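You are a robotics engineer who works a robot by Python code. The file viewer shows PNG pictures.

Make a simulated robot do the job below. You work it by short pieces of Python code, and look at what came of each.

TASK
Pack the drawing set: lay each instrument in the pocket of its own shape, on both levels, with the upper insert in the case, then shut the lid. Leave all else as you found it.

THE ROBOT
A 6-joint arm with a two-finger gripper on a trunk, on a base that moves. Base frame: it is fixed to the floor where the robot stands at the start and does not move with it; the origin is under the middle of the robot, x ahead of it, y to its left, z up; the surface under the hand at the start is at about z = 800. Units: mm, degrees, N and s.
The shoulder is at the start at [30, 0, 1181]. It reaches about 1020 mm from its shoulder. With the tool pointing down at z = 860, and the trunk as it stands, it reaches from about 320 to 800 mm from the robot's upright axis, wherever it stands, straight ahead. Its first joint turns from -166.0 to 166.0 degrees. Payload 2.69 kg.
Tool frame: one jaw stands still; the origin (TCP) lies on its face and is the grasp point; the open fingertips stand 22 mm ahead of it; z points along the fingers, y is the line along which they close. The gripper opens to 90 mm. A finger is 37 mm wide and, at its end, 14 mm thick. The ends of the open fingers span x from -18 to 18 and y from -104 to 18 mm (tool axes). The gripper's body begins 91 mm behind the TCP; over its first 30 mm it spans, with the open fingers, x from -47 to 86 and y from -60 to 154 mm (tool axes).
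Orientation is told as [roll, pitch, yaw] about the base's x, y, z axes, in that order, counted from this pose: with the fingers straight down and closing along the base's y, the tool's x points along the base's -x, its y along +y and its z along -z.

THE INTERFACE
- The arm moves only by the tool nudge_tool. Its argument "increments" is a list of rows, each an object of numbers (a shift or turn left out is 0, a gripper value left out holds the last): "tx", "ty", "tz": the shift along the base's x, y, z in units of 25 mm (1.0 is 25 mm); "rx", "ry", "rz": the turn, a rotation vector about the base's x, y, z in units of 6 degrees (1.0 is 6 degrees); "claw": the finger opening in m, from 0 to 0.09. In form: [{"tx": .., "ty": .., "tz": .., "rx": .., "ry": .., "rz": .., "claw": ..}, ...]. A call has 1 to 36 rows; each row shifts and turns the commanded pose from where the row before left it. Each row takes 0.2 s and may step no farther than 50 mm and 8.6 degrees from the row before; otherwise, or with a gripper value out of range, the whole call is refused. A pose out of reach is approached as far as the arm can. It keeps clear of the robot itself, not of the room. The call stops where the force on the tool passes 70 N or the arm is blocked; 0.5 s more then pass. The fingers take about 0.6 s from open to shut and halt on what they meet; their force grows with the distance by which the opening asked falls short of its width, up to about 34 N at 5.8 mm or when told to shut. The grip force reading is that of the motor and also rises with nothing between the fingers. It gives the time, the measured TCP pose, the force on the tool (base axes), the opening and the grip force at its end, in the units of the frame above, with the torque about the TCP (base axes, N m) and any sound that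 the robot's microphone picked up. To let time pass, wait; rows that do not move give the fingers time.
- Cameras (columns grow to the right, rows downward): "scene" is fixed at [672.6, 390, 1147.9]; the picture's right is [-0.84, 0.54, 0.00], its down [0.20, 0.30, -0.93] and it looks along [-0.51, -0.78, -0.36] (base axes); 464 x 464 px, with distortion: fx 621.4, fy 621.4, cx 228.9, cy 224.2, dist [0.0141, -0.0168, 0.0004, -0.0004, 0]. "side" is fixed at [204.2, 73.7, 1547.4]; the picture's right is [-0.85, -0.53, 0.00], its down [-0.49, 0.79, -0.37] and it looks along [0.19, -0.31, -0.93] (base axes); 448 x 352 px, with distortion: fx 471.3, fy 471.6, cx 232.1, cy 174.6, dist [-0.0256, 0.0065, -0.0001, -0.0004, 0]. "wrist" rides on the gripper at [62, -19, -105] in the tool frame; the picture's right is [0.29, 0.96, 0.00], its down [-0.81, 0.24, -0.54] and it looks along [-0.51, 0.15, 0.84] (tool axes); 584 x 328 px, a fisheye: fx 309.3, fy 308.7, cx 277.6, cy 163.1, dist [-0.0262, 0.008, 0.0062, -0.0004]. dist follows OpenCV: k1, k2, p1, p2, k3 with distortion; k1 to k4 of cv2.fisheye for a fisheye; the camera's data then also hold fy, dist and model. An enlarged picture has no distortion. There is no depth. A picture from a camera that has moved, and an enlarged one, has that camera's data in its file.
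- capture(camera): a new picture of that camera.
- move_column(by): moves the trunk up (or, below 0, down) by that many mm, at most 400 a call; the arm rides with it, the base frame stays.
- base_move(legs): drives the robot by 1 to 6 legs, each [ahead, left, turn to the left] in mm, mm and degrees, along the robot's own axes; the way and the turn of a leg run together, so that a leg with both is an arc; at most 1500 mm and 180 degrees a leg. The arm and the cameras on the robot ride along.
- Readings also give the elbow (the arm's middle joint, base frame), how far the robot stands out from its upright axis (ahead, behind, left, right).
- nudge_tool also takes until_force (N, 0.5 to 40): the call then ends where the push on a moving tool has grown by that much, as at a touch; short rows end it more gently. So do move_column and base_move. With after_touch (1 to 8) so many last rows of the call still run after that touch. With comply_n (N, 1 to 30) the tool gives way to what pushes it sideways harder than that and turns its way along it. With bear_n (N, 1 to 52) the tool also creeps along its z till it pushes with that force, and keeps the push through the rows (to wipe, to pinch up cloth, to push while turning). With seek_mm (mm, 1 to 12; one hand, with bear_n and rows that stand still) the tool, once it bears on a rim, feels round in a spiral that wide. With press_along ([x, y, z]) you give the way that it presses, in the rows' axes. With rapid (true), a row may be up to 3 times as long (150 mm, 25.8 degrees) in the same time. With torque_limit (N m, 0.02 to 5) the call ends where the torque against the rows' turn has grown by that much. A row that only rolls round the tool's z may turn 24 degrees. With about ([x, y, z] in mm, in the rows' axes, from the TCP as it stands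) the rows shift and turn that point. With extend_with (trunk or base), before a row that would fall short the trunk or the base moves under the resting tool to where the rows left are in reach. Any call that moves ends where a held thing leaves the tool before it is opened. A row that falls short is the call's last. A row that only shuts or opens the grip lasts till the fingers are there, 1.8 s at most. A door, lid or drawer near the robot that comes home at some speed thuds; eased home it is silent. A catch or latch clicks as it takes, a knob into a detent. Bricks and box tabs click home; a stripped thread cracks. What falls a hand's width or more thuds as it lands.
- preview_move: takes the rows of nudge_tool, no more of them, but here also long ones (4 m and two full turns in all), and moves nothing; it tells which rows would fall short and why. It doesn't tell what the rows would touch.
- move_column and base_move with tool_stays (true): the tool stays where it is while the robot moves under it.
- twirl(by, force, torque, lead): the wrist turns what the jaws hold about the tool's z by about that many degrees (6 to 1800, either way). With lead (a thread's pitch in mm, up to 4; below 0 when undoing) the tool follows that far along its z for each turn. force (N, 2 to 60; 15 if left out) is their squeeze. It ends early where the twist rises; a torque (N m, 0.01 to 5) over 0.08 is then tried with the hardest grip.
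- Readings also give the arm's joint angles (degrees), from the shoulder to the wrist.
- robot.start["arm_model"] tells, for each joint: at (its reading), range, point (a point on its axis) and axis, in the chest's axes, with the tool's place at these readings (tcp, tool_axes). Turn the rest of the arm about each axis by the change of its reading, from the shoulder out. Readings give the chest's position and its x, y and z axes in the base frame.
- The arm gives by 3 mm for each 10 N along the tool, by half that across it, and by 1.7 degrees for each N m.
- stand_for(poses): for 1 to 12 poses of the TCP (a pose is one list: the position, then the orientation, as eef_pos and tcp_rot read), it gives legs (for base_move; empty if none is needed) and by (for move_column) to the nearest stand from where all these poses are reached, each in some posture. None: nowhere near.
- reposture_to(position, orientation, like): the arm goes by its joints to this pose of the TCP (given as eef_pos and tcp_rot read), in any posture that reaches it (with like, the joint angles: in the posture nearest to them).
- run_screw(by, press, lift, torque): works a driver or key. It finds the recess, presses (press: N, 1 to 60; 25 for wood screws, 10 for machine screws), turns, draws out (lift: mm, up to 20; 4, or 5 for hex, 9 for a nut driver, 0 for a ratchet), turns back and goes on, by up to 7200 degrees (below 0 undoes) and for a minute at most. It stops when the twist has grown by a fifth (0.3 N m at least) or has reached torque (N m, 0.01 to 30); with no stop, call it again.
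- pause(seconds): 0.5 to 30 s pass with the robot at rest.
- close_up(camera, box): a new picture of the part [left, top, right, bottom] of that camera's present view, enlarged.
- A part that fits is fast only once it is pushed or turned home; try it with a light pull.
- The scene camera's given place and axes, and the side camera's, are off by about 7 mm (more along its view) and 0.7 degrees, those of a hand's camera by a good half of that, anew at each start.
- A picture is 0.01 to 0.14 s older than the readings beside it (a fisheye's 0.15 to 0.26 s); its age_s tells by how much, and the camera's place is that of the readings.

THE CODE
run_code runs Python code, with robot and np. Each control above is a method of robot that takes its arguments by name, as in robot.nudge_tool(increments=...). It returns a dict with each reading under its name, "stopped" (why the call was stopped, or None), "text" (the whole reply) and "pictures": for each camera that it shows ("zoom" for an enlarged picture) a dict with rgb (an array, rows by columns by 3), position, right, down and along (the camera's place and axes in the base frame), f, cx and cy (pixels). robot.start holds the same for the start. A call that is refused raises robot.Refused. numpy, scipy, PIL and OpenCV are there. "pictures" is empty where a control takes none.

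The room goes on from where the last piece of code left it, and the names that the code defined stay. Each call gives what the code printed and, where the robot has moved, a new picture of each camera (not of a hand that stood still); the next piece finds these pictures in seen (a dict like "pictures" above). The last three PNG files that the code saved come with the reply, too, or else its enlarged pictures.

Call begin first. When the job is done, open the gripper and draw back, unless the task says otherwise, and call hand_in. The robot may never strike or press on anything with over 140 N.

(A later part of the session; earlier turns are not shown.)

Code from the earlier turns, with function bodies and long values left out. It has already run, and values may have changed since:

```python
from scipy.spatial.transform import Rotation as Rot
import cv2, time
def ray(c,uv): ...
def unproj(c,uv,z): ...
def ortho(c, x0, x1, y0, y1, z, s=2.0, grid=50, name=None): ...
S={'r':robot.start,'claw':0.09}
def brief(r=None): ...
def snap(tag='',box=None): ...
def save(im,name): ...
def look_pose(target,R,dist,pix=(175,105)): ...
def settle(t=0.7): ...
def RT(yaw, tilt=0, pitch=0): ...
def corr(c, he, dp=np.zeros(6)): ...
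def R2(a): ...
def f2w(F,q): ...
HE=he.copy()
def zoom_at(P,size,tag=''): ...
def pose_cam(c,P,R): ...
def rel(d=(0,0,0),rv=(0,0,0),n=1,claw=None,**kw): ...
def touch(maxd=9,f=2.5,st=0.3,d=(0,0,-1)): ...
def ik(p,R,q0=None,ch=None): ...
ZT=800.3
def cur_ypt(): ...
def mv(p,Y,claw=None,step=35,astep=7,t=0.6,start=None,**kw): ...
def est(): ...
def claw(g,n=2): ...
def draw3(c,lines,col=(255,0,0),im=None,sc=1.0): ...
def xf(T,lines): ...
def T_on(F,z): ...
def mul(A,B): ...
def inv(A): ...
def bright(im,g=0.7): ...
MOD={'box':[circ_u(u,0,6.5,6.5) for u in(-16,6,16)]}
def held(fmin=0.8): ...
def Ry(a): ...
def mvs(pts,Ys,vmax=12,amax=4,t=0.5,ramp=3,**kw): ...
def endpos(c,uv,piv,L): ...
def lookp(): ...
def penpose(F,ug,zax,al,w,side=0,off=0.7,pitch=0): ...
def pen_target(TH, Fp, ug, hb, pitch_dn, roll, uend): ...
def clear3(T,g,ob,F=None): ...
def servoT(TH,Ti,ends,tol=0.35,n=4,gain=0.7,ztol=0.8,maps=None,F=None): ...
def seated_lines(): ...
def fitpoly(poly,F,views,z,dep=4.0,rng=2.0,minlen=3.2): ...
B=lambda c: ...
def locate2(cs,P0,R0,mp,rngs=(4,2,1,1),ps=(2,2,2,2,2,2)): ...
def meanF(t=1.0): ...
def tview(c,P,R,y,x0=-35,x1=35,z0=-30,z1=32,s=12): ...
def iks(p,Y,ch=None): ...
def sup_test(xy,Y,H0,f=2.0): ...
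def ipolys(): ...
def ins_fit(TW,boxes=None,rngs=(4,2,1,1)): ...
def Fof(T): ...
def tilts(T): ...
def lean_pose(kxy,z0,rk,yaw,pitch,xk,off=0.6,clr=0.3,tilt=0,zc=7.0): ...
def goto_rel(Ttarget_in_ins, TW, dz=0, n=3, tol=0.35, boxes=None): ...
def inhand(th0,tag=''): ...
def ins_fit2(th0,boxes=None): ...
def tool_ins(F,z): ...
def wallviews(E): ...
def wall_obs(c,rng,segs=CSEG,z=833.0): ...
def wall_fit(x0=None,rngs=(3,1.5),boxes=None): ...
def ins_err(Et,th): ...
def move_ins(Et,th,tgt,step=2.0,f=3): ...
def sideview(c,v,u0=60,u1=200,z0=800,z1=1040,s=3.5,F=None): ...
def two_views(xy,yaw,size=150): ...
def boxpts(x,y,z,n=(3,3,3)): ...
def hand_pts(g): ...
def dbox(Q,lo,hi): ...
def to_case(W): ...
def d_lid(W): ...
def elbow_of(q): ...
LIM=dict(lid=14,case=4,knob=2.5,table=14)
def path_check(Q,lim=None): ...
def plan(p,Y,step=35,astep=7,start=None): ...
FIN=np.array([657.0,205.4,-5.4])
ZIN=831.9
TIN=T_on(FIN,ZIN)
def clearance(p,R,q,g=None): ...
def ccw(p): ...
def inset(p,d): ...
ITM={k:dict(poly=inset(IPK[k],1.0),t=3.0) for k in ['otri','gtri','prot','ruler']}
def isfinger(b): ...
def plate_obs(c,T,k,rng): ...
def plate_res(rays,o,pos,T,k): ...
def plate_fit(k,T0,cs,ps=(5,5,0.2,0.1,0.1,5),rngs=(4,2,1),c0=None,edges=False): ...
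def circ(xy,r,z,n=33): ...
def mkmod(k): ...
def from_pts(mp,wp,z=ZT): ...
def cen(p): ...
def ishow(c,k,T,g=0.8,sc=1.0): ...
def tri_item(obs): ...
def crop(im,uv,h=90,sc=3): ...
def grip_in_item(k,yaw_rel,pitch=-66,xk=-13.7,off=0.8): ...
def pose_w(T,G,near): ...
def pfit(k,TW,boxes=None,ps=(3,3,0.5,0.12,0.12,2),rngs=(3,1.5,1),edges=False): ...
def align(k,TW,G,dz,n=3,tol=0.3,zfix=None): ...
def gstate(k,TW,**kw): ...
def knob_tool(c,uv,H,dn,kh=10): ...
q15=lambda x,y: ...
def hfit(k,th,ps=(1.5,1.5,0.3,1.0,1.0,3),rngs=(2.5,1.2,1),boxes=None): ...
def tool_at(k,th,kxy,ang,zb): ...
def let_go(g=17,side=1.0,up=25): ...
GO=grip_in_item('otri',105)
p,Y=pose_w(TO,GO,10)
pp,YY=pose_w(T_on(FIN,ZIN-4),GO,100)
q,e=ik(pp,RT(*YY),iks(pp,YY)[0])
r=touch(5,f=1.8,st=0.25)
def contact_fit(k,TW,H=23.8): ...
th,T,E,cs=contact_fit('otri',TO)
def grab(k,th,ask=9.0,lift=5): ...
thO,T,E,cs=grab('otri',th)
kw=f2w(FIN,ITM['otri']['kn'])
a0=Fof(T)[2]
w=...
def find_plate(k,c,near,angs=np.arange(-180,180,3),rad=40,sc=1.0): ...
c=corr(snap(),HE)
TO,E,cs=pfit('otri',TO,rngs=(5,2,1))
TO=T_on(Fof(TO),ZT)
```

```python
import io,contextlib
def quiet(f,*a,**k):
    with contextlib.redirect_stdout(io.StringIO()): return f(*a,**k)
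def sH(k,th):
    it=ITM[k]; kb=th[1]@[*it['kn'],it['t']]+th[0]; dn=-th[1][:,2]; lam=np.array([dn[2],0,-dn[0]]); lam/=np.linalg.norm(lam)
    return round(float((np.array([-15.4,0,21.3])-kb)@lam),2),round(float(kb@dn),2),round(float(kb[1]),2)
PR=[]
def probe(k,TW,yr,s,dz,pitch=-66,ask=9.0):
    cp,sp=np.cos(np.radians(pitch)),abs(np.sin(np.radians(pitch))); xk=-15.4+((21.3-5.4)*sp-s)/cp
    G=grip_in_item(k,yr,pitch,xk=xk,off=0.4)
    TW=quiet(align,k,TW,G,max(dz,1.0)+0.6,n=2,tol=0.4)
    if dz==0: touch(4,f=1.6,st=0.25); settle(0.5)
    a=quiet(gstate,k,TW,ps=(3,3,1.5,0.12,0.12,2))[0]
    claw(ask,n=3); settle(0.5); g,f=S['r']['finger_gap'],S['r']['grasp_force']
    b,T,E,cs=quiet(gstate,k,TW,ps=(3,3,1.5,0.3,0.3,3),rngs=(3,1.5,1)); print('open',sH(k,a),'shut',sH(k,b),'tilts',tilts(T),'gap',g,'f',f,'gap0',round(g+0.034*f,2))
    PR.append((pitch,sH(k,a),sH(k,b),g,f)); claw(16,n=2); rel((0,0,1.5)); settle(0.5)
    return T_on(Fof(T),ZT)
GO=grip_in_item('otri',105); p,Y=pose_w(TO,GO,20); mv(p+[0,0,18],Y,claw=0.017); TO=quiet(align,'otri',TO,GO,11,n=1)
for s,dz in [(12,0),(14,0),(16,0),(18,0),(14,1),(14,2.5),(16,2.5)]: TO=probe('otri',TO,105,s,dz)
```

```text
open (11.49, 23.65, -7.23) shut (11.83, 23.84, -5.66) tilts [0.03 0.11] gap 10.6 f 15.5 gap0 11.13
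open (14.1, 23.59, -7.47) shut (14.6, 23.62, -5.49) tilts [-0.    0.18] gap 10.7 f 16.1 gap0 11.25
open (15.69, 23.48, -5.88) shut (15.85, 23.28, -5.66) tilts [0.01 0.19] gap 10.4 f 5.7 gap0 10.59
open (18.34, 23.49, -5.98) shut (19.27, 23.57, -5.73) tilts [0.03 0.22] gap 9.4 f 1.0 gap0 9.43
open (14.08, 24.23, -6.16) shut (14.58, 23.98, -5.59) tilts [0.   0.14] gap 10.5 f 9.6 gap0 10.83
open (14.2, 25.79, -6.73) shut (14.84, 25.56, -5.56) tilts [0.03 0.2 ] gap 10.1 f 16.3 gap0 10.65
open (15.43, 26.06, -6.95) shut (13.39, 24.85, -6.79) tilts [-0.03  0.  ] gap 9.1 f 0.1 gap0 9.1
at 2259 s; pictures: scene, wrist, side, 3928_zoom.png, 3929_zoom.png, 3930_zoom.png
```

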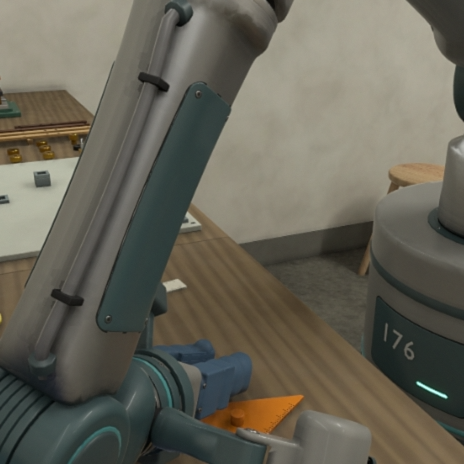

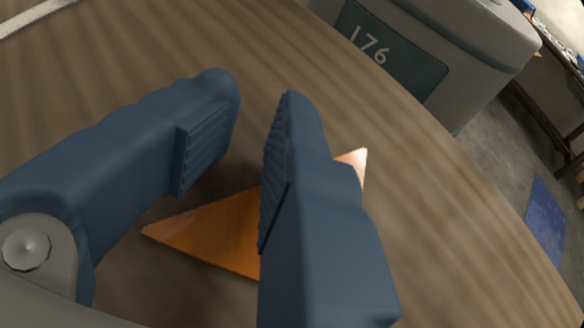

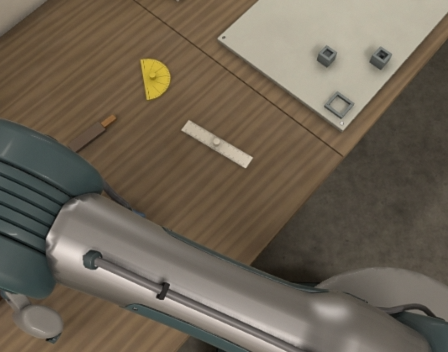

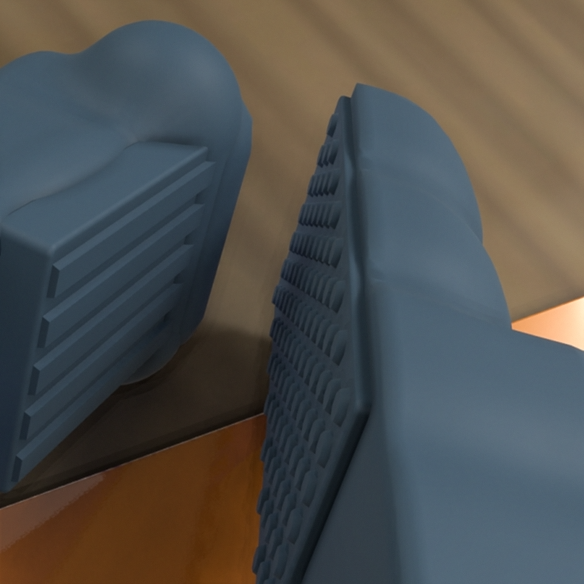

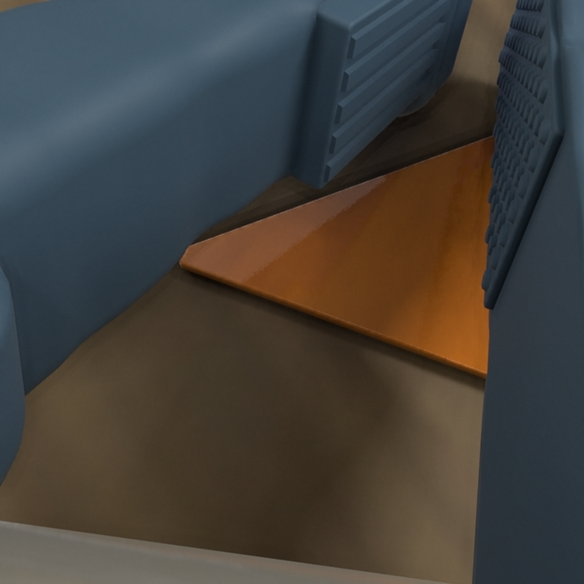

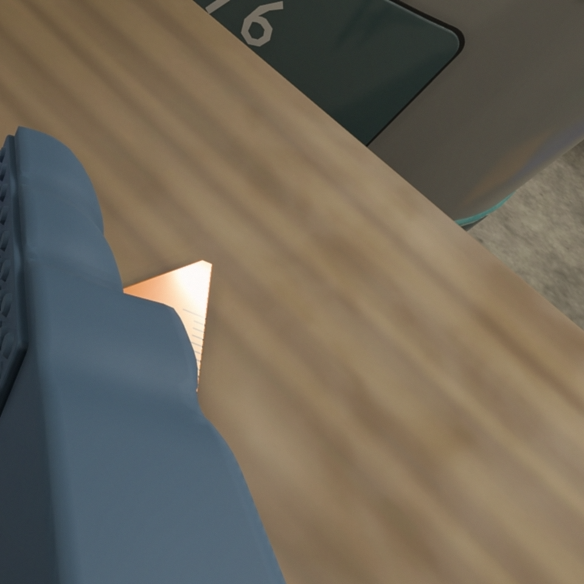

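```python
print([l for l in S['r']['text'].split('\n') if 'chest pos' in l])
rel((0,0,35),n=4,claw=0.017); settle()
c=corr(snap(),HE); TO=find_plate('otri',c,[450,10]); TO,E,cs=pfit('otri',TO,rngs=(5,2,1)); TO=T_on(Fof(TO),ZT); print(Fof(TO),f2w(Fof(TO),ITM['otri']['kn']))
HB=np.vstack([boxpts((-47,47),(-60,55),(-135,-91),(4,10,4)),boxpts((40,86),(-42,4),(-130,-88)),boxpts((-38,38),(55,154),(-175,-91),(3,9,7))])
def grip_s(k,yr,pitch=-71,ds=0,off=0.6):
    it=ITM[k]; R=RT(yr,0,pitch); d=R.T@[0,0,-1]; H=21.3*d[2]+16.3*abs(d[0]); lam=R@[0,0,1]; lam[2]=0; lam/=np.linalg.norm(lam)
    o=R@[-11.3,-it['kr']-off,5.4]-ds*lam
    return (np.array([it['kn'][0]-o[0],it['kn'][1]-o[1],it['t']+H]),R)
for yr in (105,90):
  for pt in (-66,-71):
    G=grip_s('otri',yr,pt); print(yr,pt,sH('otri',inv(G)))
    for T_,near in ((TO,20),(T_on(FIN,ZIN-4),100)):
        p,Y=pose_w(T_,G,near); so=iks(p,Y); print('   ',np.round(p),np.round(Y),so,{k:round(float(v)) for k,v in clearance(p,RT(*Y),so[0]).items()} if so else None)
save(ishow(cs[0],'otri',TO),'/tmp/a.png')
```

```text
['chest position: [3.8, 0.2, 1053.6]']
found [1451.    66.   437.5   40.5] of 1586
plate [ 0.59  1.16 -0.   -0.02 -0.01  0.49] sd [0.16 0.06 0.5  0.12 0.12 0.07] n [120, 2, 81] res 0.03
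[538.71469239  51.43165713  66.48600928] [436.68598153  41.5148955 ]
105 -66 (12.86, 23.55, -6.6)
    [435.  35. 827.] [171.  -0. -66.] [] None
    [609. 299. 854.] [100.  -0. -66.] [[-43, 76, 45, -51, 103, -47], [-43, 76, 45, 129, -103, 133]] {'lid': 98, 'case': 47, 'knob': 169, 'table': 48, 'cam': 166}
105 -71 (13.7, 22.35, -6.6)
    [434.  35. 826.] [171.  -0. -71.] [] None
    [609. 300. 853.] [100.  -0. -71.] [[-44, 80, 41, -55, 107, -48], [-44, 80, 41, 125, -107, 132]] {'lid': 98, 'case': 45, 'knob': 173, 'table': 38, 'cam': 175}
90 -66 (12.86, 23.55, -6.6)
    [434.  36. 827.] [156.  -0. -66.] [] None
    [609. 300. 854.] [ 85.  -0. -66.] [] None
90 -71 (13.7, 22.35, -6.6)
    [433.  36. 826.] [156.  -0. -71.] [] None
    [609. 301. 853.] [ 85.  -0. -71.] [] None
at 2261 s; pictures: scene, wrist, side, a.png
```

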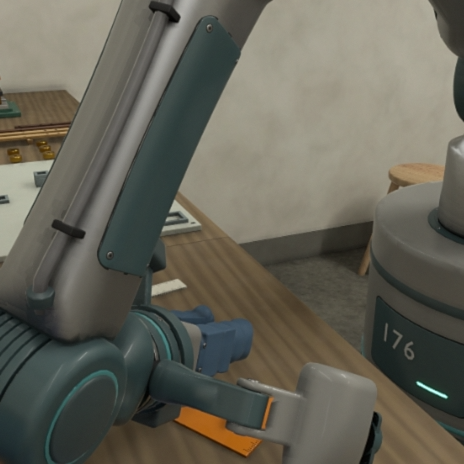

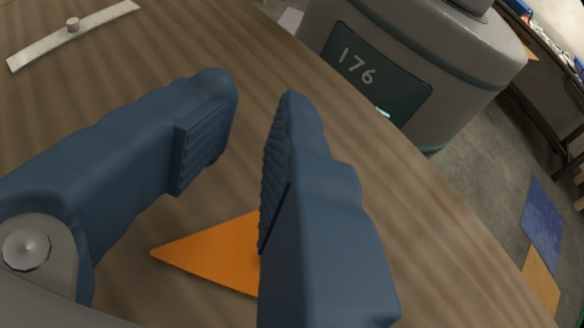

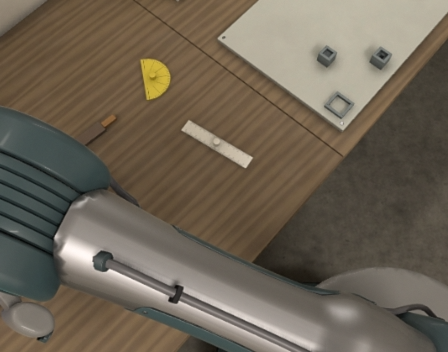

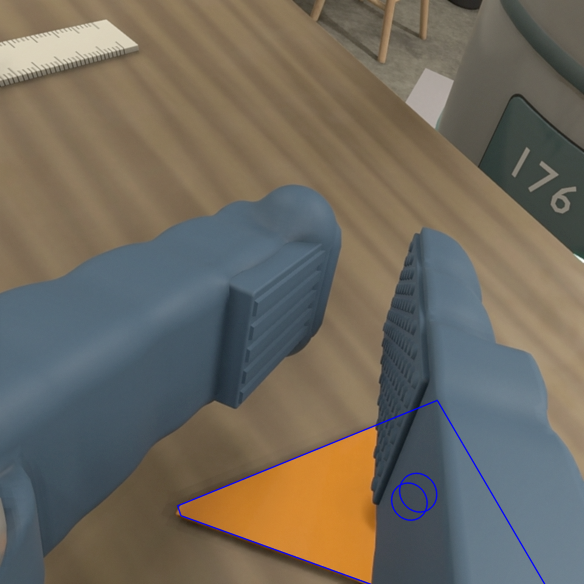

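```python
mv([450,0,885],[-30,0,-60]); mv([455,0,880],[-95,0,-60])
c=corr(snap(),HE); TO=find_plate('otri',c,[455,30],angs=np.arange(-120,-30,3)); TO,E,cs=pfit('otri',TO,rngs=(5,2,1)); TO=T_on(Fof(TO),ZT); print(Fof(TO),f2w(Fof(TO),ITM['otri']['kn']))
save(ishow(cs[0],'otri',TO),'/tmp/a.png')
for yr in (105,120,135,150,165):
    p,Y=pose_w(T_on(FIN,ZIN-4),grip_s('otri',yr,-72),100); so=iks(p,Y); print(yr,np.round(p),so,{k:round(float(v)) for k,v in clearance(p,RT(*Y),so[0]).items()} if so else None)
```

```text
found [1441.   -69.   434.5   41.5] of 1902
plate [ 1.02  0.05 -0.8  -0.03 -0.05  0.55] sd [0.1  0.07 0.23 0.12 0.12 0.1 ] n [12, 0, 92, 0, 86] res 0.02
[369.86680133 -38.67238701 -68.45285644] [434.91528769  40.55446717]
105 [609. 300. 853.] [[-44, 81, 39, -56, 108, -49], [-44, 81, 39, 124, -108, 131]] {'lid': 98, 'case': 45, 'knob': 173, 'table': 36, 'cam': 178}
120 [609. 298. 853.] [[-46, 71, 62, -62, 93, -43], [-46, 71, 62, 118, -93, 137]] {'lid': 110, 'case': 38, 'knob': 172, 'table': 36, 'cam': 186}
135 [610. 296. 853.] [[-47, 63, 79, -73, 80, -38], [-47, 63, 79, 107, -80, 142]] {'lid': 116, 'case': 35, 'knob': 168, 'table': 36, 'cam': 196}
150 [611. 295. 853.] [[-47, 58, 93, -87, 71, -31], [-47, 58, 93, 93, -71, 149]] {'lid': 120, 'case': 37, 'knob': 156, 'table': 36, 'cam': 206}
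165 [612. 294. 853.] [[-45, 54, 105, -106, 65, -22], [-45, 54, 105, 74, -65, 158]] {'lid': 127, 'case': 44, 'knob': 141, 'table': 36, 'cam': 214}
at 2268 s; pictures: scene, wrist, side, a.png
```

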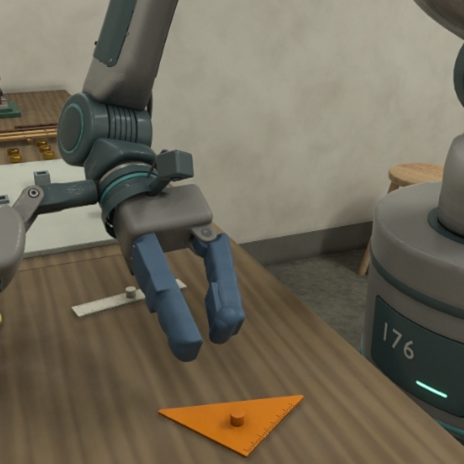

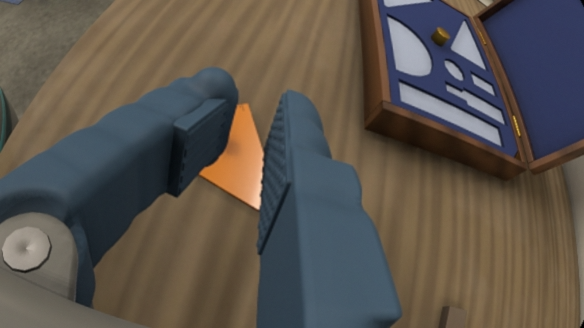

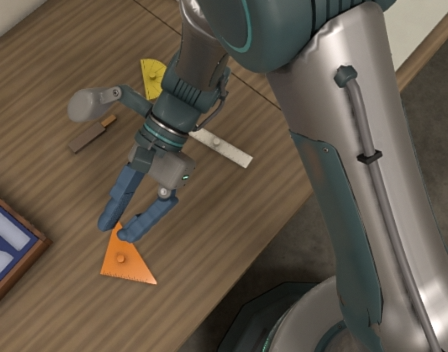

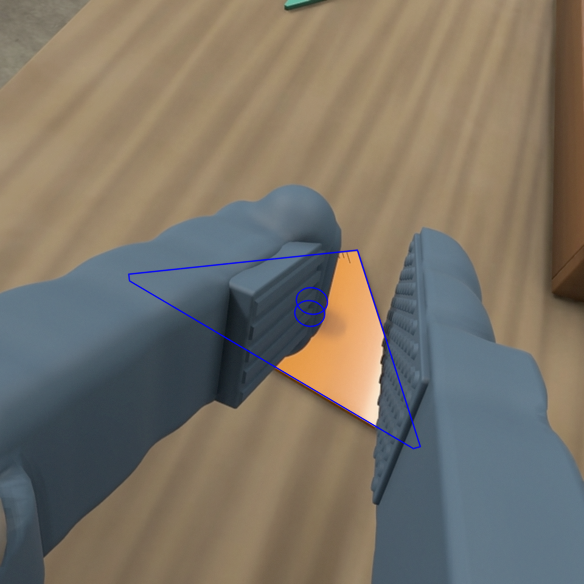

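```python
LIM['table']=5
def approach(k,TW,G,near,ds0=0):
    p,Y=pose_w(TW,G,near); mv(p+[0,0,19],Y,claw=0.017); TW=quiet(align,k,TW,G,11,n=1); TW=quiet(align,k,TW,G,1.6,n=3,tol=0.35)
    r=touch(5,f=1.6,st=0.25); print(bool(r['stopped'])); settle(); print(meanF())
    H=-(G[1].T@[0,0,-1])@inv(G)[0]*0+G[0][2]-ITM[k]['t']
    th,T,E,cs=contact_fit(k,TW,H); return th,T,E,cs
def soft_close(lo=3.5,hi=9.5,ask=10.0,gopen=15,tries=5):
    for i in range(tries):
        claw(ask,n=3); settle(0.5); f=S['r']['grasp_force']; print('  ask',round(ask,2),'gap',S['r']['finger_gap'],'f',f)
        if lo<=f<=hi: break
        if i==tries-1: break
        ask+=np.clip((f-(lo+hi)/2)/5.9*0.7,-1,1); claw(gopen,n=2)
    S['gheld']=S['r']['finger_gap']; S['stop']=None
GO=grip_s('otri',140,-72); p,Y=pose_w(TO,GO,70); print(p,Y)
mv([440,30,885],[0,0,-60]); mv([p[0],p[1],875],Y)
th,T,E,cs=approach('otri',TO,GO,70); ia=ishow(cs[0],'otri',T); ib=ishow(cs[1],'otri',T); save(np.hstack([ia,ib]),'/tmp/a.png')
```

```text
[429.17493728  44.20282281 825.3842832 ] [ 7.15471436e+01 -6.36110936e-15 -7.20000000e+01]
True
('[-0.01, -0.23, 1.06]', [-0.01, 0.02, -0.01])
plate [ 0.55 -0.3  -0.2   0.03  0.03  0.05] sd [0.07 0.08 0.14 0.1  0.09 0.06] n [38, 2, 78, 0, 44] res 0.04
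  H 22.28 s behind corner 13.93 knob y -5.91 down in tool [-0.95   0.005  0.312] z 799.24 tilts [-0.03  0.03] gap 17.0 0.1
at 2288 s; pictures: scene, wrist, side, a.png
```

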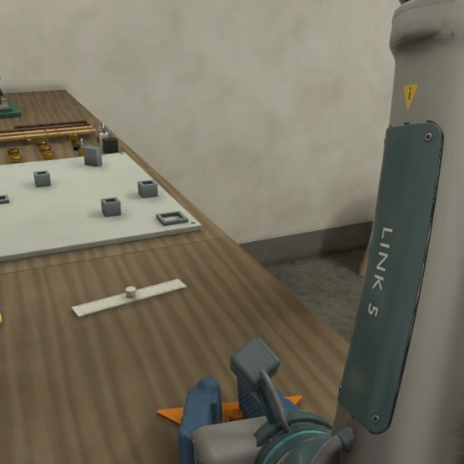

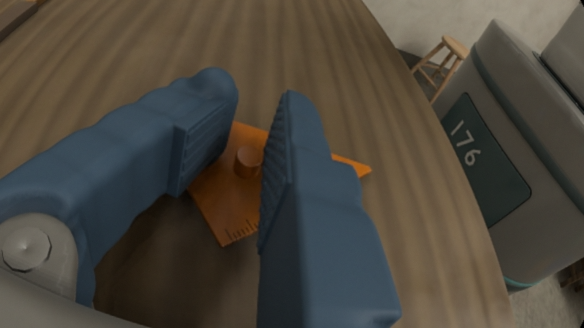

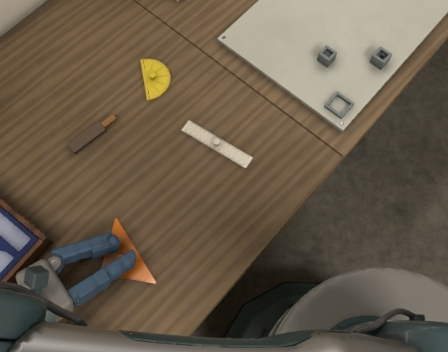

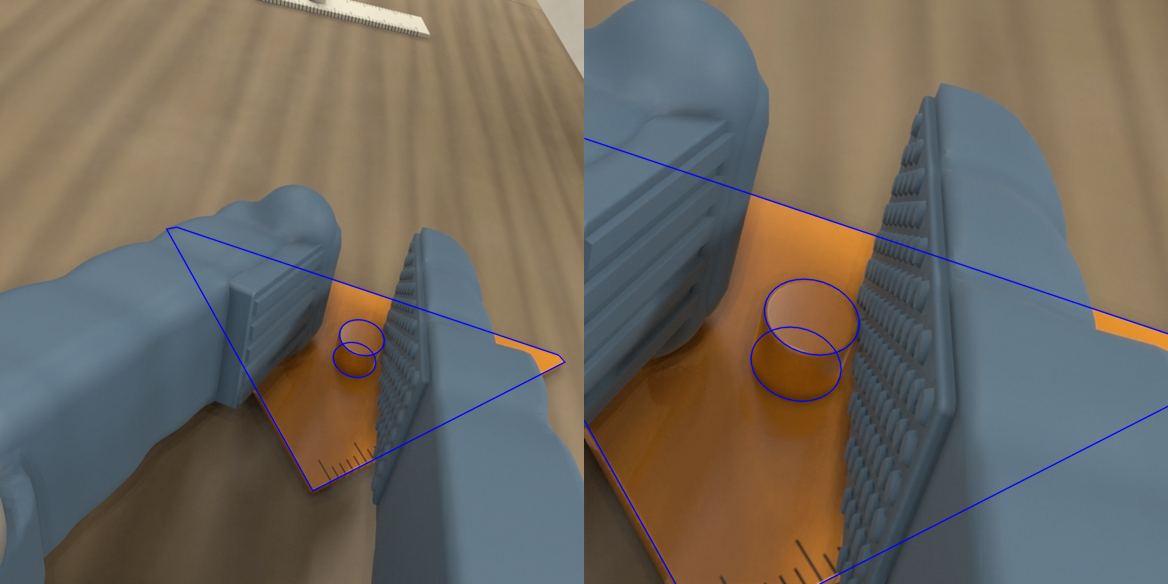

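```python
soft_close(); r=rel((0,0,4.5),n=4); S['stop']=r['stopped']; settle(); held()
thO,T,E,cs=hfit('otri',th,ps=(2,2,0.3,0.6,0.6,3),rngs=(3,1.5,1))
def carry(k,th,wps,v=3.0,a=1.1):
    w=[tool_at(k,th,xy,an,z) for xy,an,z in wps]; mvs([x[0] for x in w],[x[1] for x in w],vmax=v,amax=a); held()
    return hfit(k,th)
a0=Fof(T)[2]
th,T,E,cs=carry('otri',thO,[((450,130),a0+38,ZT+4.5)])
th,T,E,cs=carry('otri',th,[((480,200),FIN[2],ZT+11)])
save(ishow(cs[0],'otri',T),'/tmp/a.png')
```

```text
ask 10.0 gap 11.0 f 4.0
plate [-0.28  0.59 -0.04 -0.73 -0.05  0.1 ] sd [0.08 0.1  0.21 0.18 0.14 0.07] n [40, 2, 71, 1, 18] res 0.04
  H 22.27 s behind corner 14.49 knob y -6.13 down in tool [-0.947  0.014  0.321] z 805.13 tilts [ 0.03 -0.74] gap 11.0 3.9
plate [-0.33 -0.63  0.21  1.05  0.07  0.59] sd [0.07 0.08 0.18 0.14 0.13 0.06] n [36, 2, 69, 1, 32] res 0.05
  H 22.12 s behind corner 14.39 knob y -5.5 down in tool [-0.951  0.001  0.309] z 805.49 tilts [-0.09  0.85] gap 11.0 4.7
plate [ 0.15  0.73 -0.11 -0.82 -0.4  -0.33] sd [0.08 0.1  0.23 0.18 0.16 0.07] n [40, 2, 69, 1, 36] res 0.04
  H 22.21 s behind corner 14.7 knob y -6.12 down in tool [-0.947  0.007  0.322] z 809.0 tilts [ 0.38 -0.89] gap 11.0 4.4
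at 2307 s; pictures: scene, wrist, side, a.png
```

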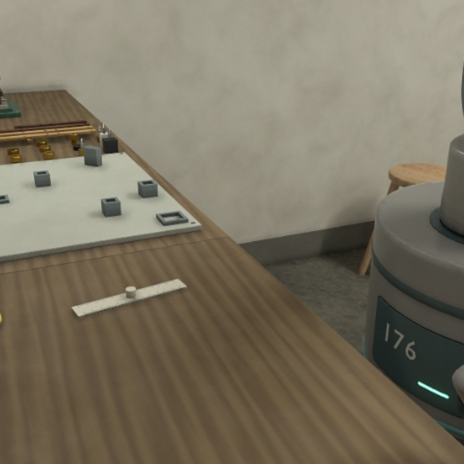

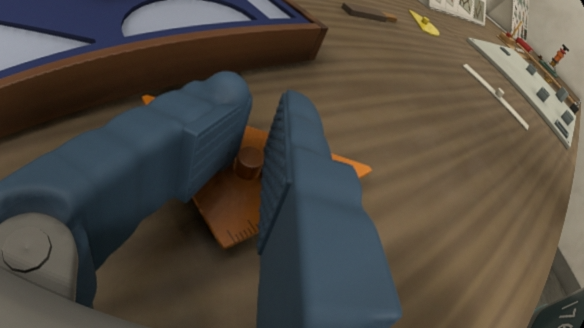

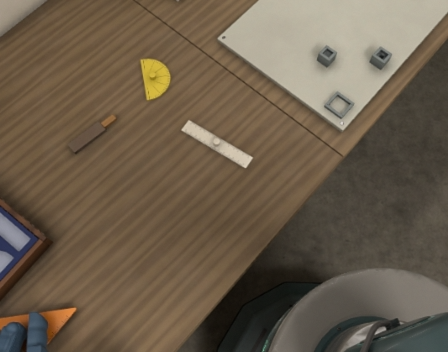

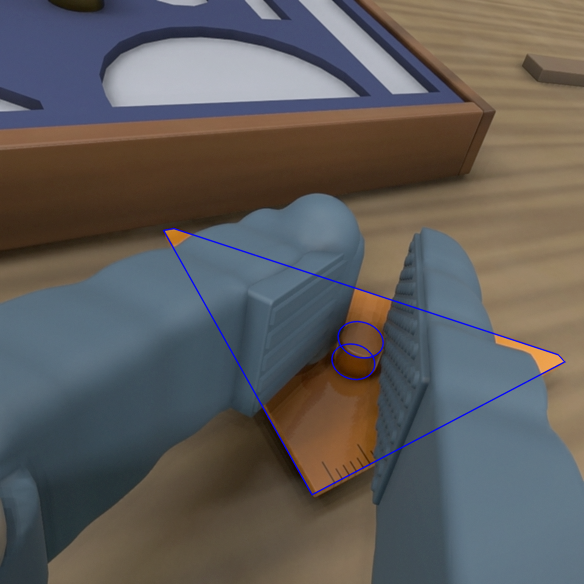

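```python
def level_th(th,k,dn):
    # keep the knob's place and the plate's heading, set its normal to the one it had on the table
    it=ITM[k]; c=np.array([*it['kn'],it['t']+5]); n=-th[1][:,2]; ax=np.cross(n,dn); Rr=Rot.from_rotvec(ax).as_matrix(); pc=th[1]@c+th[0]; R=Rr@th[1]; return (pc-R@c,R)
DN=np.array([-0.950,0.002,0.312]); DN/=np.linalg.norm(DN)
def hfit2(k,th,dn=None,**kw): return hfit(k,level_th(th,k,DN if dn is None else dn),ps=(1.5,1.5,0.15,0.08,0.08,3),**kw)
thO,T,E,cs=hfit2('otri',th)
kw=f2w(FIN,ITM['otri']['kn'])
w=[tool_at('otri',thO,xy,FIN[2],z) for xy,z in [((490,245),ZIN+5.5),(kw+[-8,0],ZIN+5.5),(kw,ZIN+4)]]
mvs([x[0] for x in w],[x[1] for x in w],vmax=3.2,amax=1.1); held(); brief()
thO,T,E,cs=hfit2('otri',thO)
def place_state(k,th,boxes=None):
    ti,E,cs=ins_fit(TIN,boxes=boxes,rngs=(3,1.5,1)); T=mul(inv(ti),th); it=ITM[k]
    c=T[1]@[*it['kn'],0]+T[0]; corners=np.c_[it['poly'],np.zeros(len(it['poly']))]@T[1].T+T[0]
    print('  ERR uv',np.round(c[:2]-it['kn'],2),'ang',round(Fof(T)[2],2),'bottom',round(c[2],2),'tilts',tilts(T),'worst corner',round(np.abs(corners[:,:2]-it['poly']).max(),2))
    return ti,E,T
def both(k,th,ti,E,box=[100,20,400,320],sc=1.6):
    c=pose_cam(snap('',box),*E); im=ishow(c,k,mul(E,th),sc=sc); return draw3(c,xf(mul(E,ti),MOD['ins']),col=(255,0,0),im=im,sc=sc)
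IB3=[[60,0,320,260],[230,0,480,250],[100,130,298,328],[300,80,540,320]]
ti,E,T=place_state('otri',thO,IB3); save(both('otri',thO,ti,E),'/tmp/a.png')
```

```text
plate [-0.04 -0.39  0.1  -0.05 -0.    0.22] sd [0.06 0.11 0.11 0.07 0.06 0.06] n [34, 2, 71, 1, 33] res 0.06
  H 22.13 s behind corner 14.52 knob y -5.83 down in tool [-0.95   0.003  0.313] z 809.1 tilts [ 0.11 -0.29] gap 11.0 4.4
t 2320.3 pos [612.1, 295.4, 861.3] rot [-0.4, 71.5, 133.4] F [0.5, -0.2, -0.4] T [0.02, 0.01, 0.01] gap 11.0 gf 4.7 stop None
plate [-0.12 -0.2  -0.02  0.05 -0.02  0.06] sd [0.05 0.06 0.09 0.06 0.06 0.05] n [32, 2, 69, 1, 40] res 0.04
  H 22.16 s behind corner 14.48 knob y -5.6 down in tool [-0.95   0.001  0.312] z 836.16 tilts [-0.22  0.31] gap 11.0 4.7
loc2 [ 1.08 -0.67 -0.04  0.04  0.   -0.07] sd [0.08 0.08 0.08 0.02 0.02 0.03] n 1086 res 0.18
  ERR uv [1.2  0.66] ang -0.25 bottom 4.22 tilts [-0.25  0.3 ] worst corner 1.32
at 2320 s; pictures: scene, wrist, side, a.png
```

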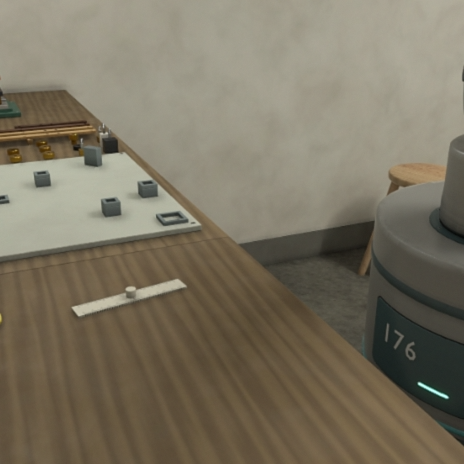

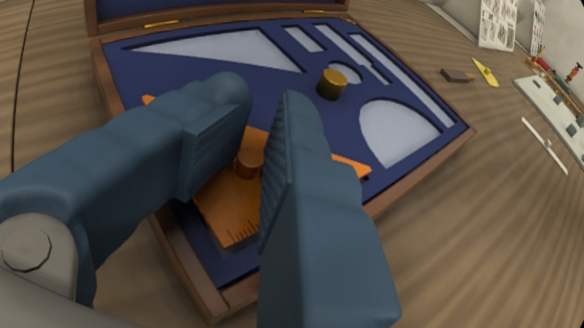

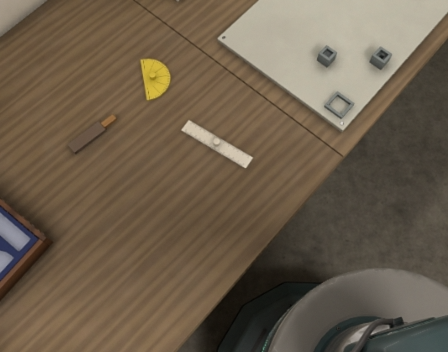

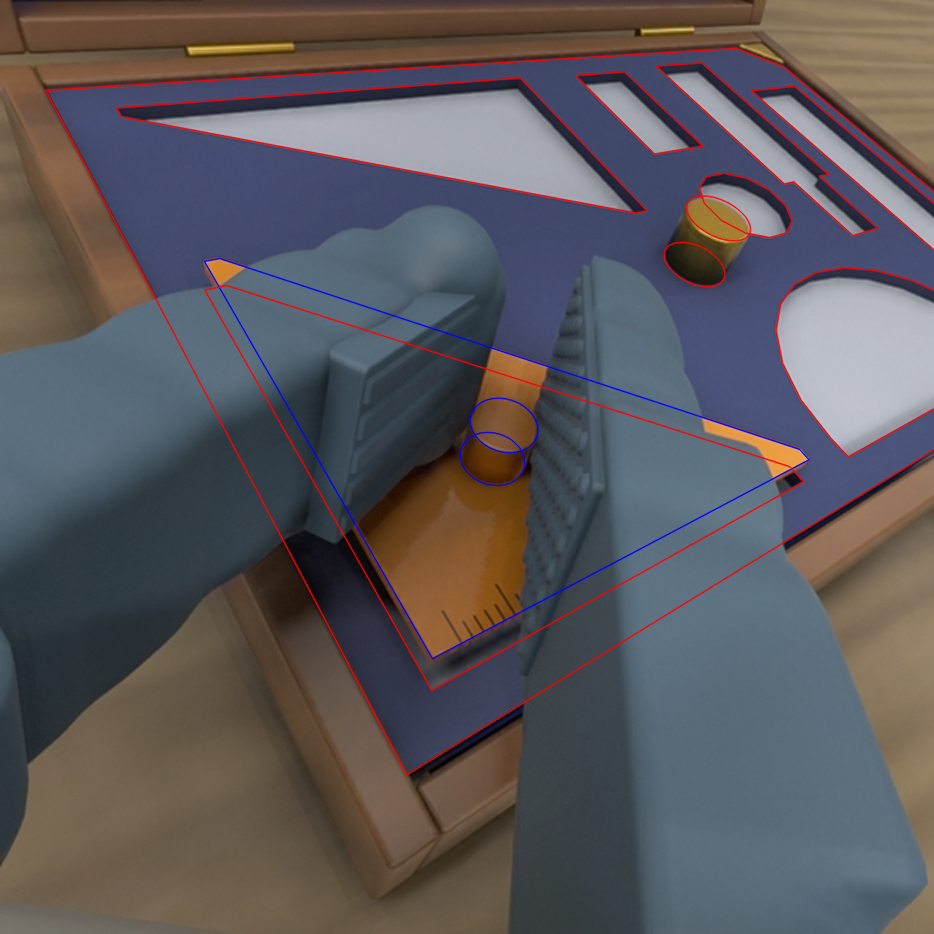

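```python
def servo_in(k,th,zb,boxes=None,n=4,tol=0.35,off=(0,0)):
    it=ITM[k]
    for i in range(n+1):
        ti,E,T=quiet(place_state,k,th,boxes); c=T[1]@[*it['kn'],0]+T[0]; e=np.r_[c[:2]-it['kn']-off,c[2]-zb]; rv=-Rot.from_matrix(T[1]).as_rotvec(degrees=True)
        print('  err',np.round(e,2),'rv',np.round(rv,2))
        if (np.abs(e[:2]).max()<tol and abs(e[2])<0.7 and abs(rv[2])<0.35 and np.abs(rv[:2]).max()<0.6) or i==n: break
        rv=rv*(np.abs(rv)>[0.4,0.4,0.2]); Wr=mul(E,ti)[1]; rw=Wr@rv; m=E[1]@(th[1]@[*it['kn'],0]+th[0])
        d=-Wr@e*(0.8 if np.linalg.norm(e)<1.5 else 1)-np.cross(np.radians(rw),m)
        r=rel(d,rw,n=int(np.linalg.norm(d)/1.5)+2,until_force=3); S['stop']=r['stopped']; settle(0.7); held()
    return ti,E,T
ti,E,T=servo_in('otri',thO,1.2,IB3)
r=touch(7,f=1.8,st=0.25); S['stop']=r['stopped']; print(r['stopped']); settle(); print(meanF()); 
thO,T,E,cs=hfit2('otri',thO); ti,E,T=place_state('otri',thO,IB3); save(both('otri',thO,ti,E),'/tmp/a.png')
```

```text
err [1.2  0.66 3.03] rv [-0.31 -0.25  0.25]
  err [ 0.97  0.97 -1.21] rv [-0.31 -0.25  0.26]
  err [ 0.22 -0.76  0.87] rv [-0.25 -0.3  -0.24]
  err [-0.26 -0.18  0.19] rv [-0.24 -0.31 -0.24]
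None
('[0.1, -0.04, -0.39]', [-0.02, 0.0, -0.01])
plate [ 0.05 -0.11 -0.09  0.09 -0.04 -0.06] sd [0.05 0.06 0.09 0.06 0.06 0.05] n [34, 2, 69, 1, 38] res 0.04
  H 22.25 s behind corner 14.37 knob y -5.56 down in tool [-0.95   0.     0.312] z 827.81 tilts [-0.24  0.34] gap 11.0 4.4
loc2 [ 0.01 -1.45  0.35  0.06  0.06 -0.36] sd [0.08 0.09 0.08 0.02 0.02 0.03] n 1079 res 0.2
  ERR uv [ 0.43 -0.9 ] ang 0.03 bottom -3.74 tilts [-0.29  0.28] worst corner 0.92
at 2333 s; pictures: scene, wrist, side, a.png
```

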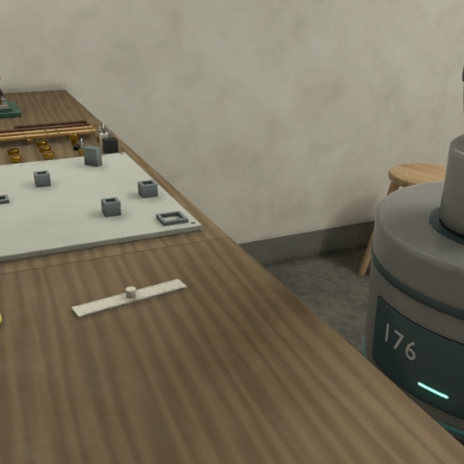

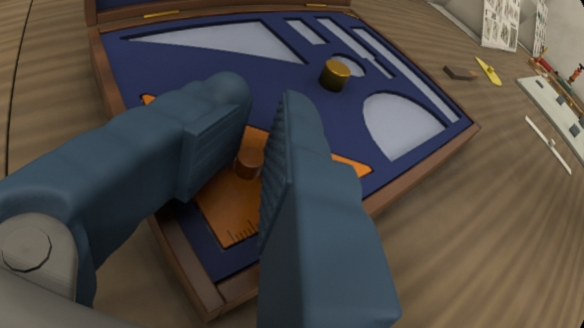

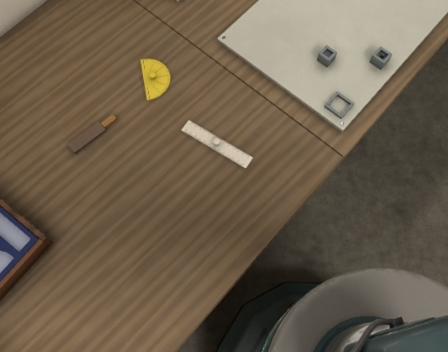

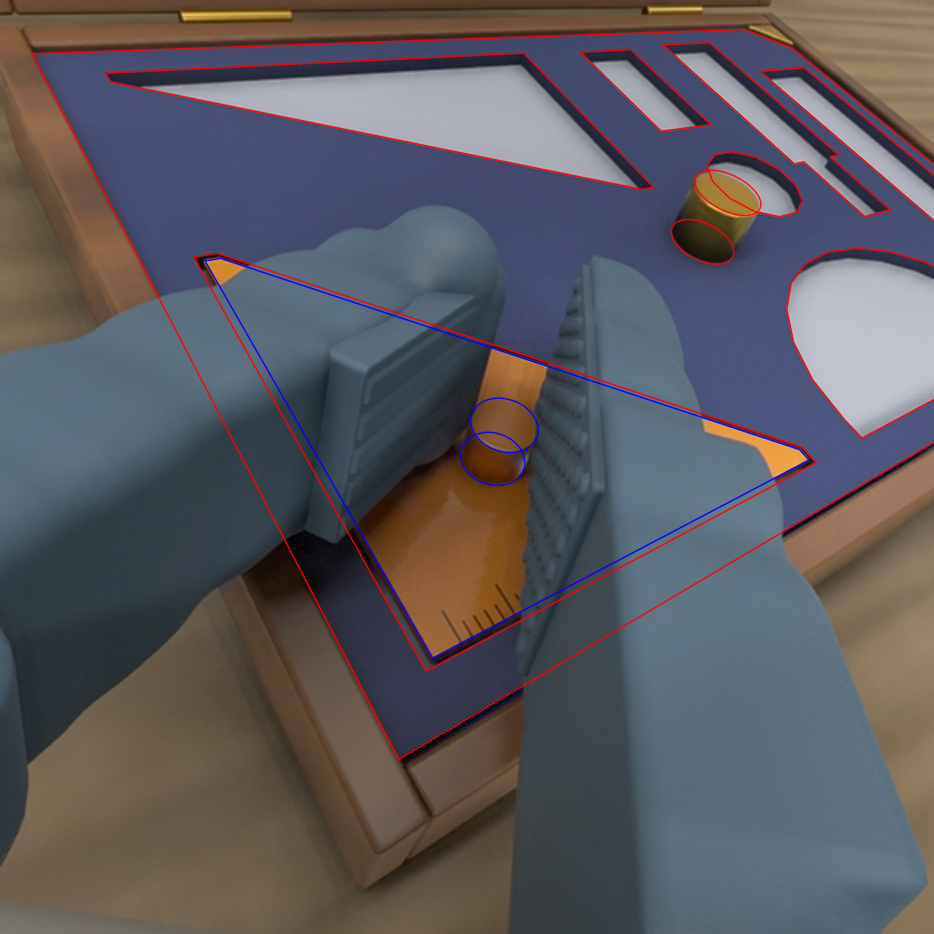

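```python
let_go(16,0.8,30)
def seat(k,boxes=None,pb=None):
    ti,E,cs=quiet(ins_fit,TIN,boxes=boxes or IB3,rngs=(3,1.5,1)); W=mul(E,ti); T,E,cs=pfit(k,mul(W,T_on([0,0,0],-4)),boxes=pb,ps=(2,2,2,0.7,0.7,2),rngs=(1.5,1,0.8))
    T=mul(inv(W),T); it=ITM[k]; co=np.c_[it['poly'],np.zeros(len(it['poly']))]@T[1].T+T[0]
    print(k,'shift',np.round((T[1]@[*it['kn'],0]+T[0])[:2]-it['kn'],2),'ang',round(Fof(T)[2],2),'corner bottoms',np.round([co[:,2].min(),co[:,2].max()],2))
seat('otri'); ia=bright(snap('',[120,60,388,328])['rgb'])
mv([520,290,900],[135,0,-60]); 
R=RT(120,0,-25); p=look_pose([430,300,ZT],R,215,(400,110)); print(p); mv(p,[120,0,-25])
VG=[corr(zoom_at([430,300,ZT+3],170),HE),corr(zoom_at([432,309,ZT+8],55),HE),corr(zoom_at([367.5,306.8,ZT+6],60),HE)]
c=corr(snap(),HE); TG=find_plate('gtri',c,[432,300]); TG=plate_fit('gtri',TG,VG[:2],ps=(5,5,0.5,0.12,0.12,5),rngs=(5,2,1),edges=True); print(Fof(TG),TG[0][2])
save(np.hstack([ia,ishow(VG[0],'gtri',TG)]),'/tmp/a.png'); save(np.hstack([ishow(VG[1],'gtri',TG),bright(VG[2]['rgb'])]),'/tmp/b.png')
```

```text
t 2334.0 pos [610.2, 295.8, 853.5] rot [-1.4, 71.4, 132.9] F [0.4, -0.3, 0.7] T [0.02, -0.01, 0.0] gap 16.0 gf 0.0 stop None
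plate [ 0.98 -0.3  -0.42  0.16  0.03 -0.01] sd [0.19 0.16 0.62 0.43 0.5  0.16] n [38, 0, 57, 0, 64] res 0.02
otri shift [ 0.98 -0.28] ang -0.01 corner bottoms [-4.58 -4.32]
[477.35056511 381.9879307  865.93983043]
found [3889.   165.   432.5  304.5] of 4089
plate [ 1.34  0.51 -1.26  0.    0.01  1.51] sd [0.04 0.08 0.14 0.09 0.12 0.04] n [160, 1, 62, 143, 1] res 0.03
   edge offsets [-0.01, 0.02, -0.02, -0.01, 0.27]
[494.0458884  329.65477488 166.50933524] 799.0412736302719
at 2341 s; pictures: scene, wrist, side, a.png, b.png
```

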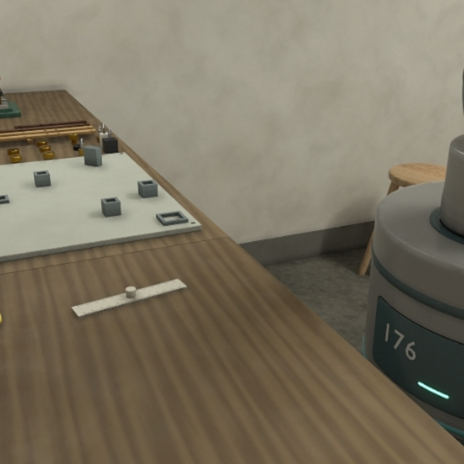

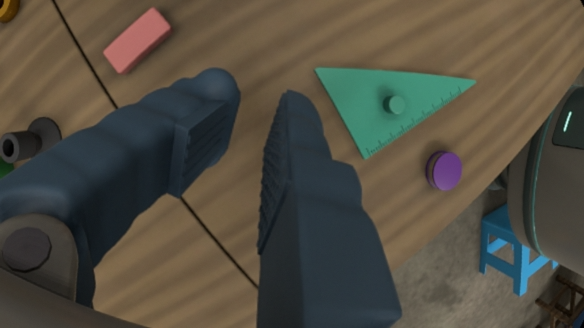

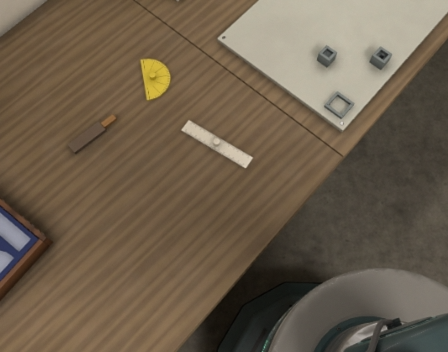

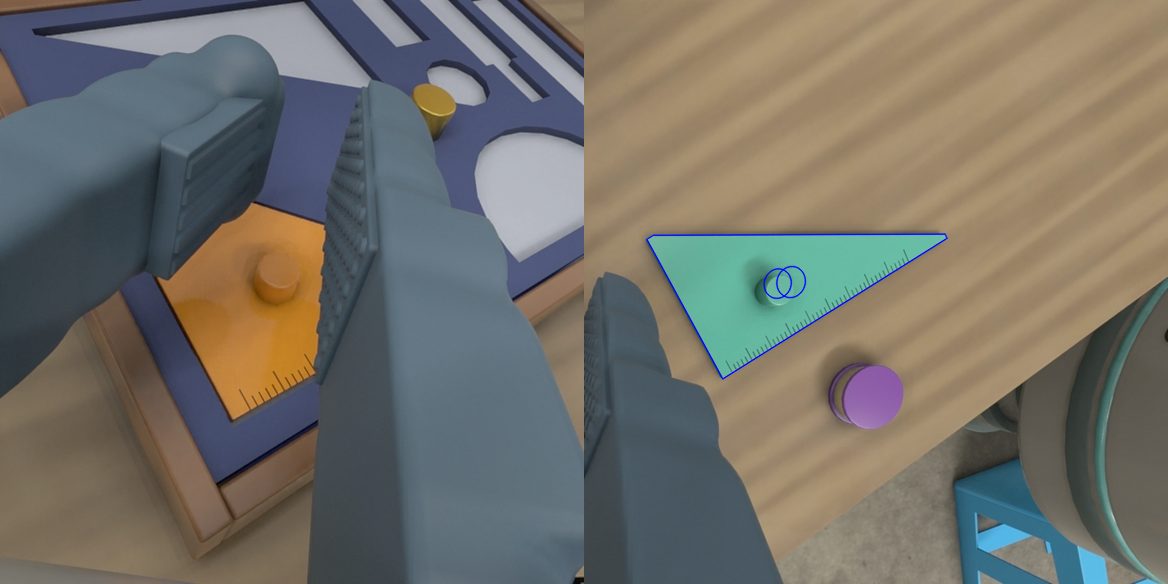

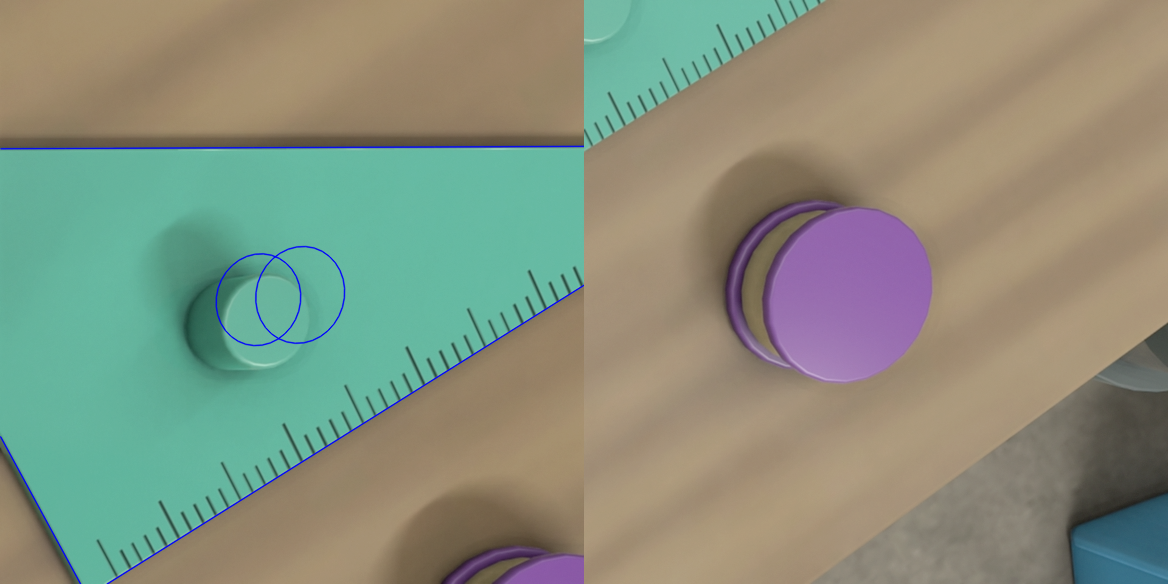

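```python
def knob_from(k,c,T,uv):
    d=ray(c,[uv])[0]@T[1]; o=(c['position']-T[0])@T[1]; X=o+d*((13-o[2])/d[2]); ITM[k]['kn']=X[:2]; mkmod(k); print(k,'knob',np.round(X,2))
knob_from('gtri',VG[1],TG,(265,321)); save(crop(ishow(VG[1],'gtri',TG,sc=3),(250,321)),'/tmp/a.png')
PXY=unproj(VG[2],np.array([[847-584,294.]]),ZT+11.5-1.2)[0][:2]; print('purple',PXY)
TG=T_on(Fof(TG),ZT)
OBS={'otri':('ins',ITM['otri']['kn'],6,9.0)}
TOBS={'purple':(PXY,14,12),'eraser':((569,396),23,10),'sand':((613,-110),50,10),'prot':((593,-264),7,13),'ruler':((417,-213),7,13)}
_clear2=clearance
def clearance(p,R,q,g=None):
    d=_clear2(p,R,q,g); B=HB@R.T+p; m=99
    for k,(fr,xy,r,h) in OBS.items(): m=min(m,np.hypot(np.maximum(np.linalg.norm(B[:,:2]-f2w(FIN,xy),axis=1)-r-6,0),np.maximum(B[:,2]-ZIN-h,0)).min())
    for k,(xy,r,h) in TOBS.items(): m=min(m,np.hypot(np.maximum(np.linalg.norm(B[:,:2]-xy,axis=1)-r-6,0),np.maximum(B[:,2]-ZT-h,0)).min())
    d['items']=m; return d
LIM['items']=1.5
def options(k,TW,yrs,pitch=-72,near=100):
    for yr in yrs:
        p,Y=pose_w(TW,grip_s(k,yr,pitch),near); so=iks(p,Y); print(yr,pitch,np.round(p),round(Y[0]),so[:1],{k:round(float(v)) for k,v in clearance(p,RT(*Y),so[0],11).items()} if so else None)
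TPK=T_on(FIN,ZIN-4)
options('gtri',TPK,(110,120,130,140,150,165)); options('gtri',TPK,(120,130,140,150),-69)
options('gtri',TG,(60,73,85),near=-120)
```

```text
gtri knob [55.84 33.76 13.  ]
purple [368.4203045  308.26294253]
110 -72 [709. 234. 853.] 105 [[-36, 87, 26, -65, 101, -61]] {'lid': 0, 'case': 3, 'knob': 92, 'table': 36, 'cam': 177, 'items': 4}
120 -72 [709. 232. 853.] 115 [[-37, 76, 50, -68, 89, -52]] {'lid': 6, 'case': 3, 'knob': 79, 'table': 36, 'cam': 172, 'items': 0}
130 -72 [709. 231. 853.] 125 [[-37, 69, 65, -75, 79, -47]] {'lid': 16, 'case': 3, 'knob': 67, 'table': 36, 'cam': 174, 'items': 0}
140 -72 [710. 230. 853.] 135 [[-37, 64, 77, -84, 71, -41]] {'lid': 19, 'case': 3, 'knob': 54, 'table': 36, 'cam': 183, 'items': 0}
150 -72 [711. 229. 853.] 145 [[-36, 60, 86, -96, 65, -35]] {'lid': 21, 'case': 3, 'knob': 43, 'table': 36, 'cam': 187, 'items': 0}
165 -72 [712. 228. 853.] 160 [[-33, 56, 98, -116, 58, -24]] {'lid': 26, 'case': 3, 'knob': 32, 'table': 36, 'cam': 198, 'items': 0}
120 -69 [709. 232. 854.] 115 [[-36, 74, 52, -66, 87, -53]] {'lid': 7, 'case': 9, 'knob': 79, 'table': 42, 'cam': 163, 'items': 2}
130 -69 [710. 231. 854.] 125 [[-37, 68, 66, -73, 77, -48]] {'lid': 16, 'case': 9, 'knob': 67, 'table': 42, 'cam': 168, 'items': 2}
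140 -69 [710. 230. 854.] 135 [[-36, 63, 77, -82, 69, -43]] {'lid': 18, 'case': 9, 'knob': 55, 'table': 42, 'cam': 176, 'items': 3}
150 -69 [711. 229. 854.] 145 [[-35, 59, 86, -93, 62, -37]] {'lid': 20, 'case': 9, 'knob': 44, 'table': 42, 'cam': 183, 'items': 6}
60 -72 [436. 304. 825.] -133 [[-29, 52, 143, 163, 87, -5]] {'lid': 258, 'case': 67, 'knob': 155, 'table': 9, 'cam': 355, 'items': 38}
73 -72 [437. 305. 825.] -120 [[-20, 52, 139, 142, 81, -7]] {'lid': 224, 'case': 33, 'knob': 117, 'table': 9, 'cam': 356, 'items': 47}
85 -72 [438. 306. 825.] -108 [[-15, 51, 134, 124, 75, -4]] {'lid': 196, 'case': 2, 'knob': 83, 'table': 9, 'cam': 348, 'items': 58}
at 2341 s; pictures: a.png
```

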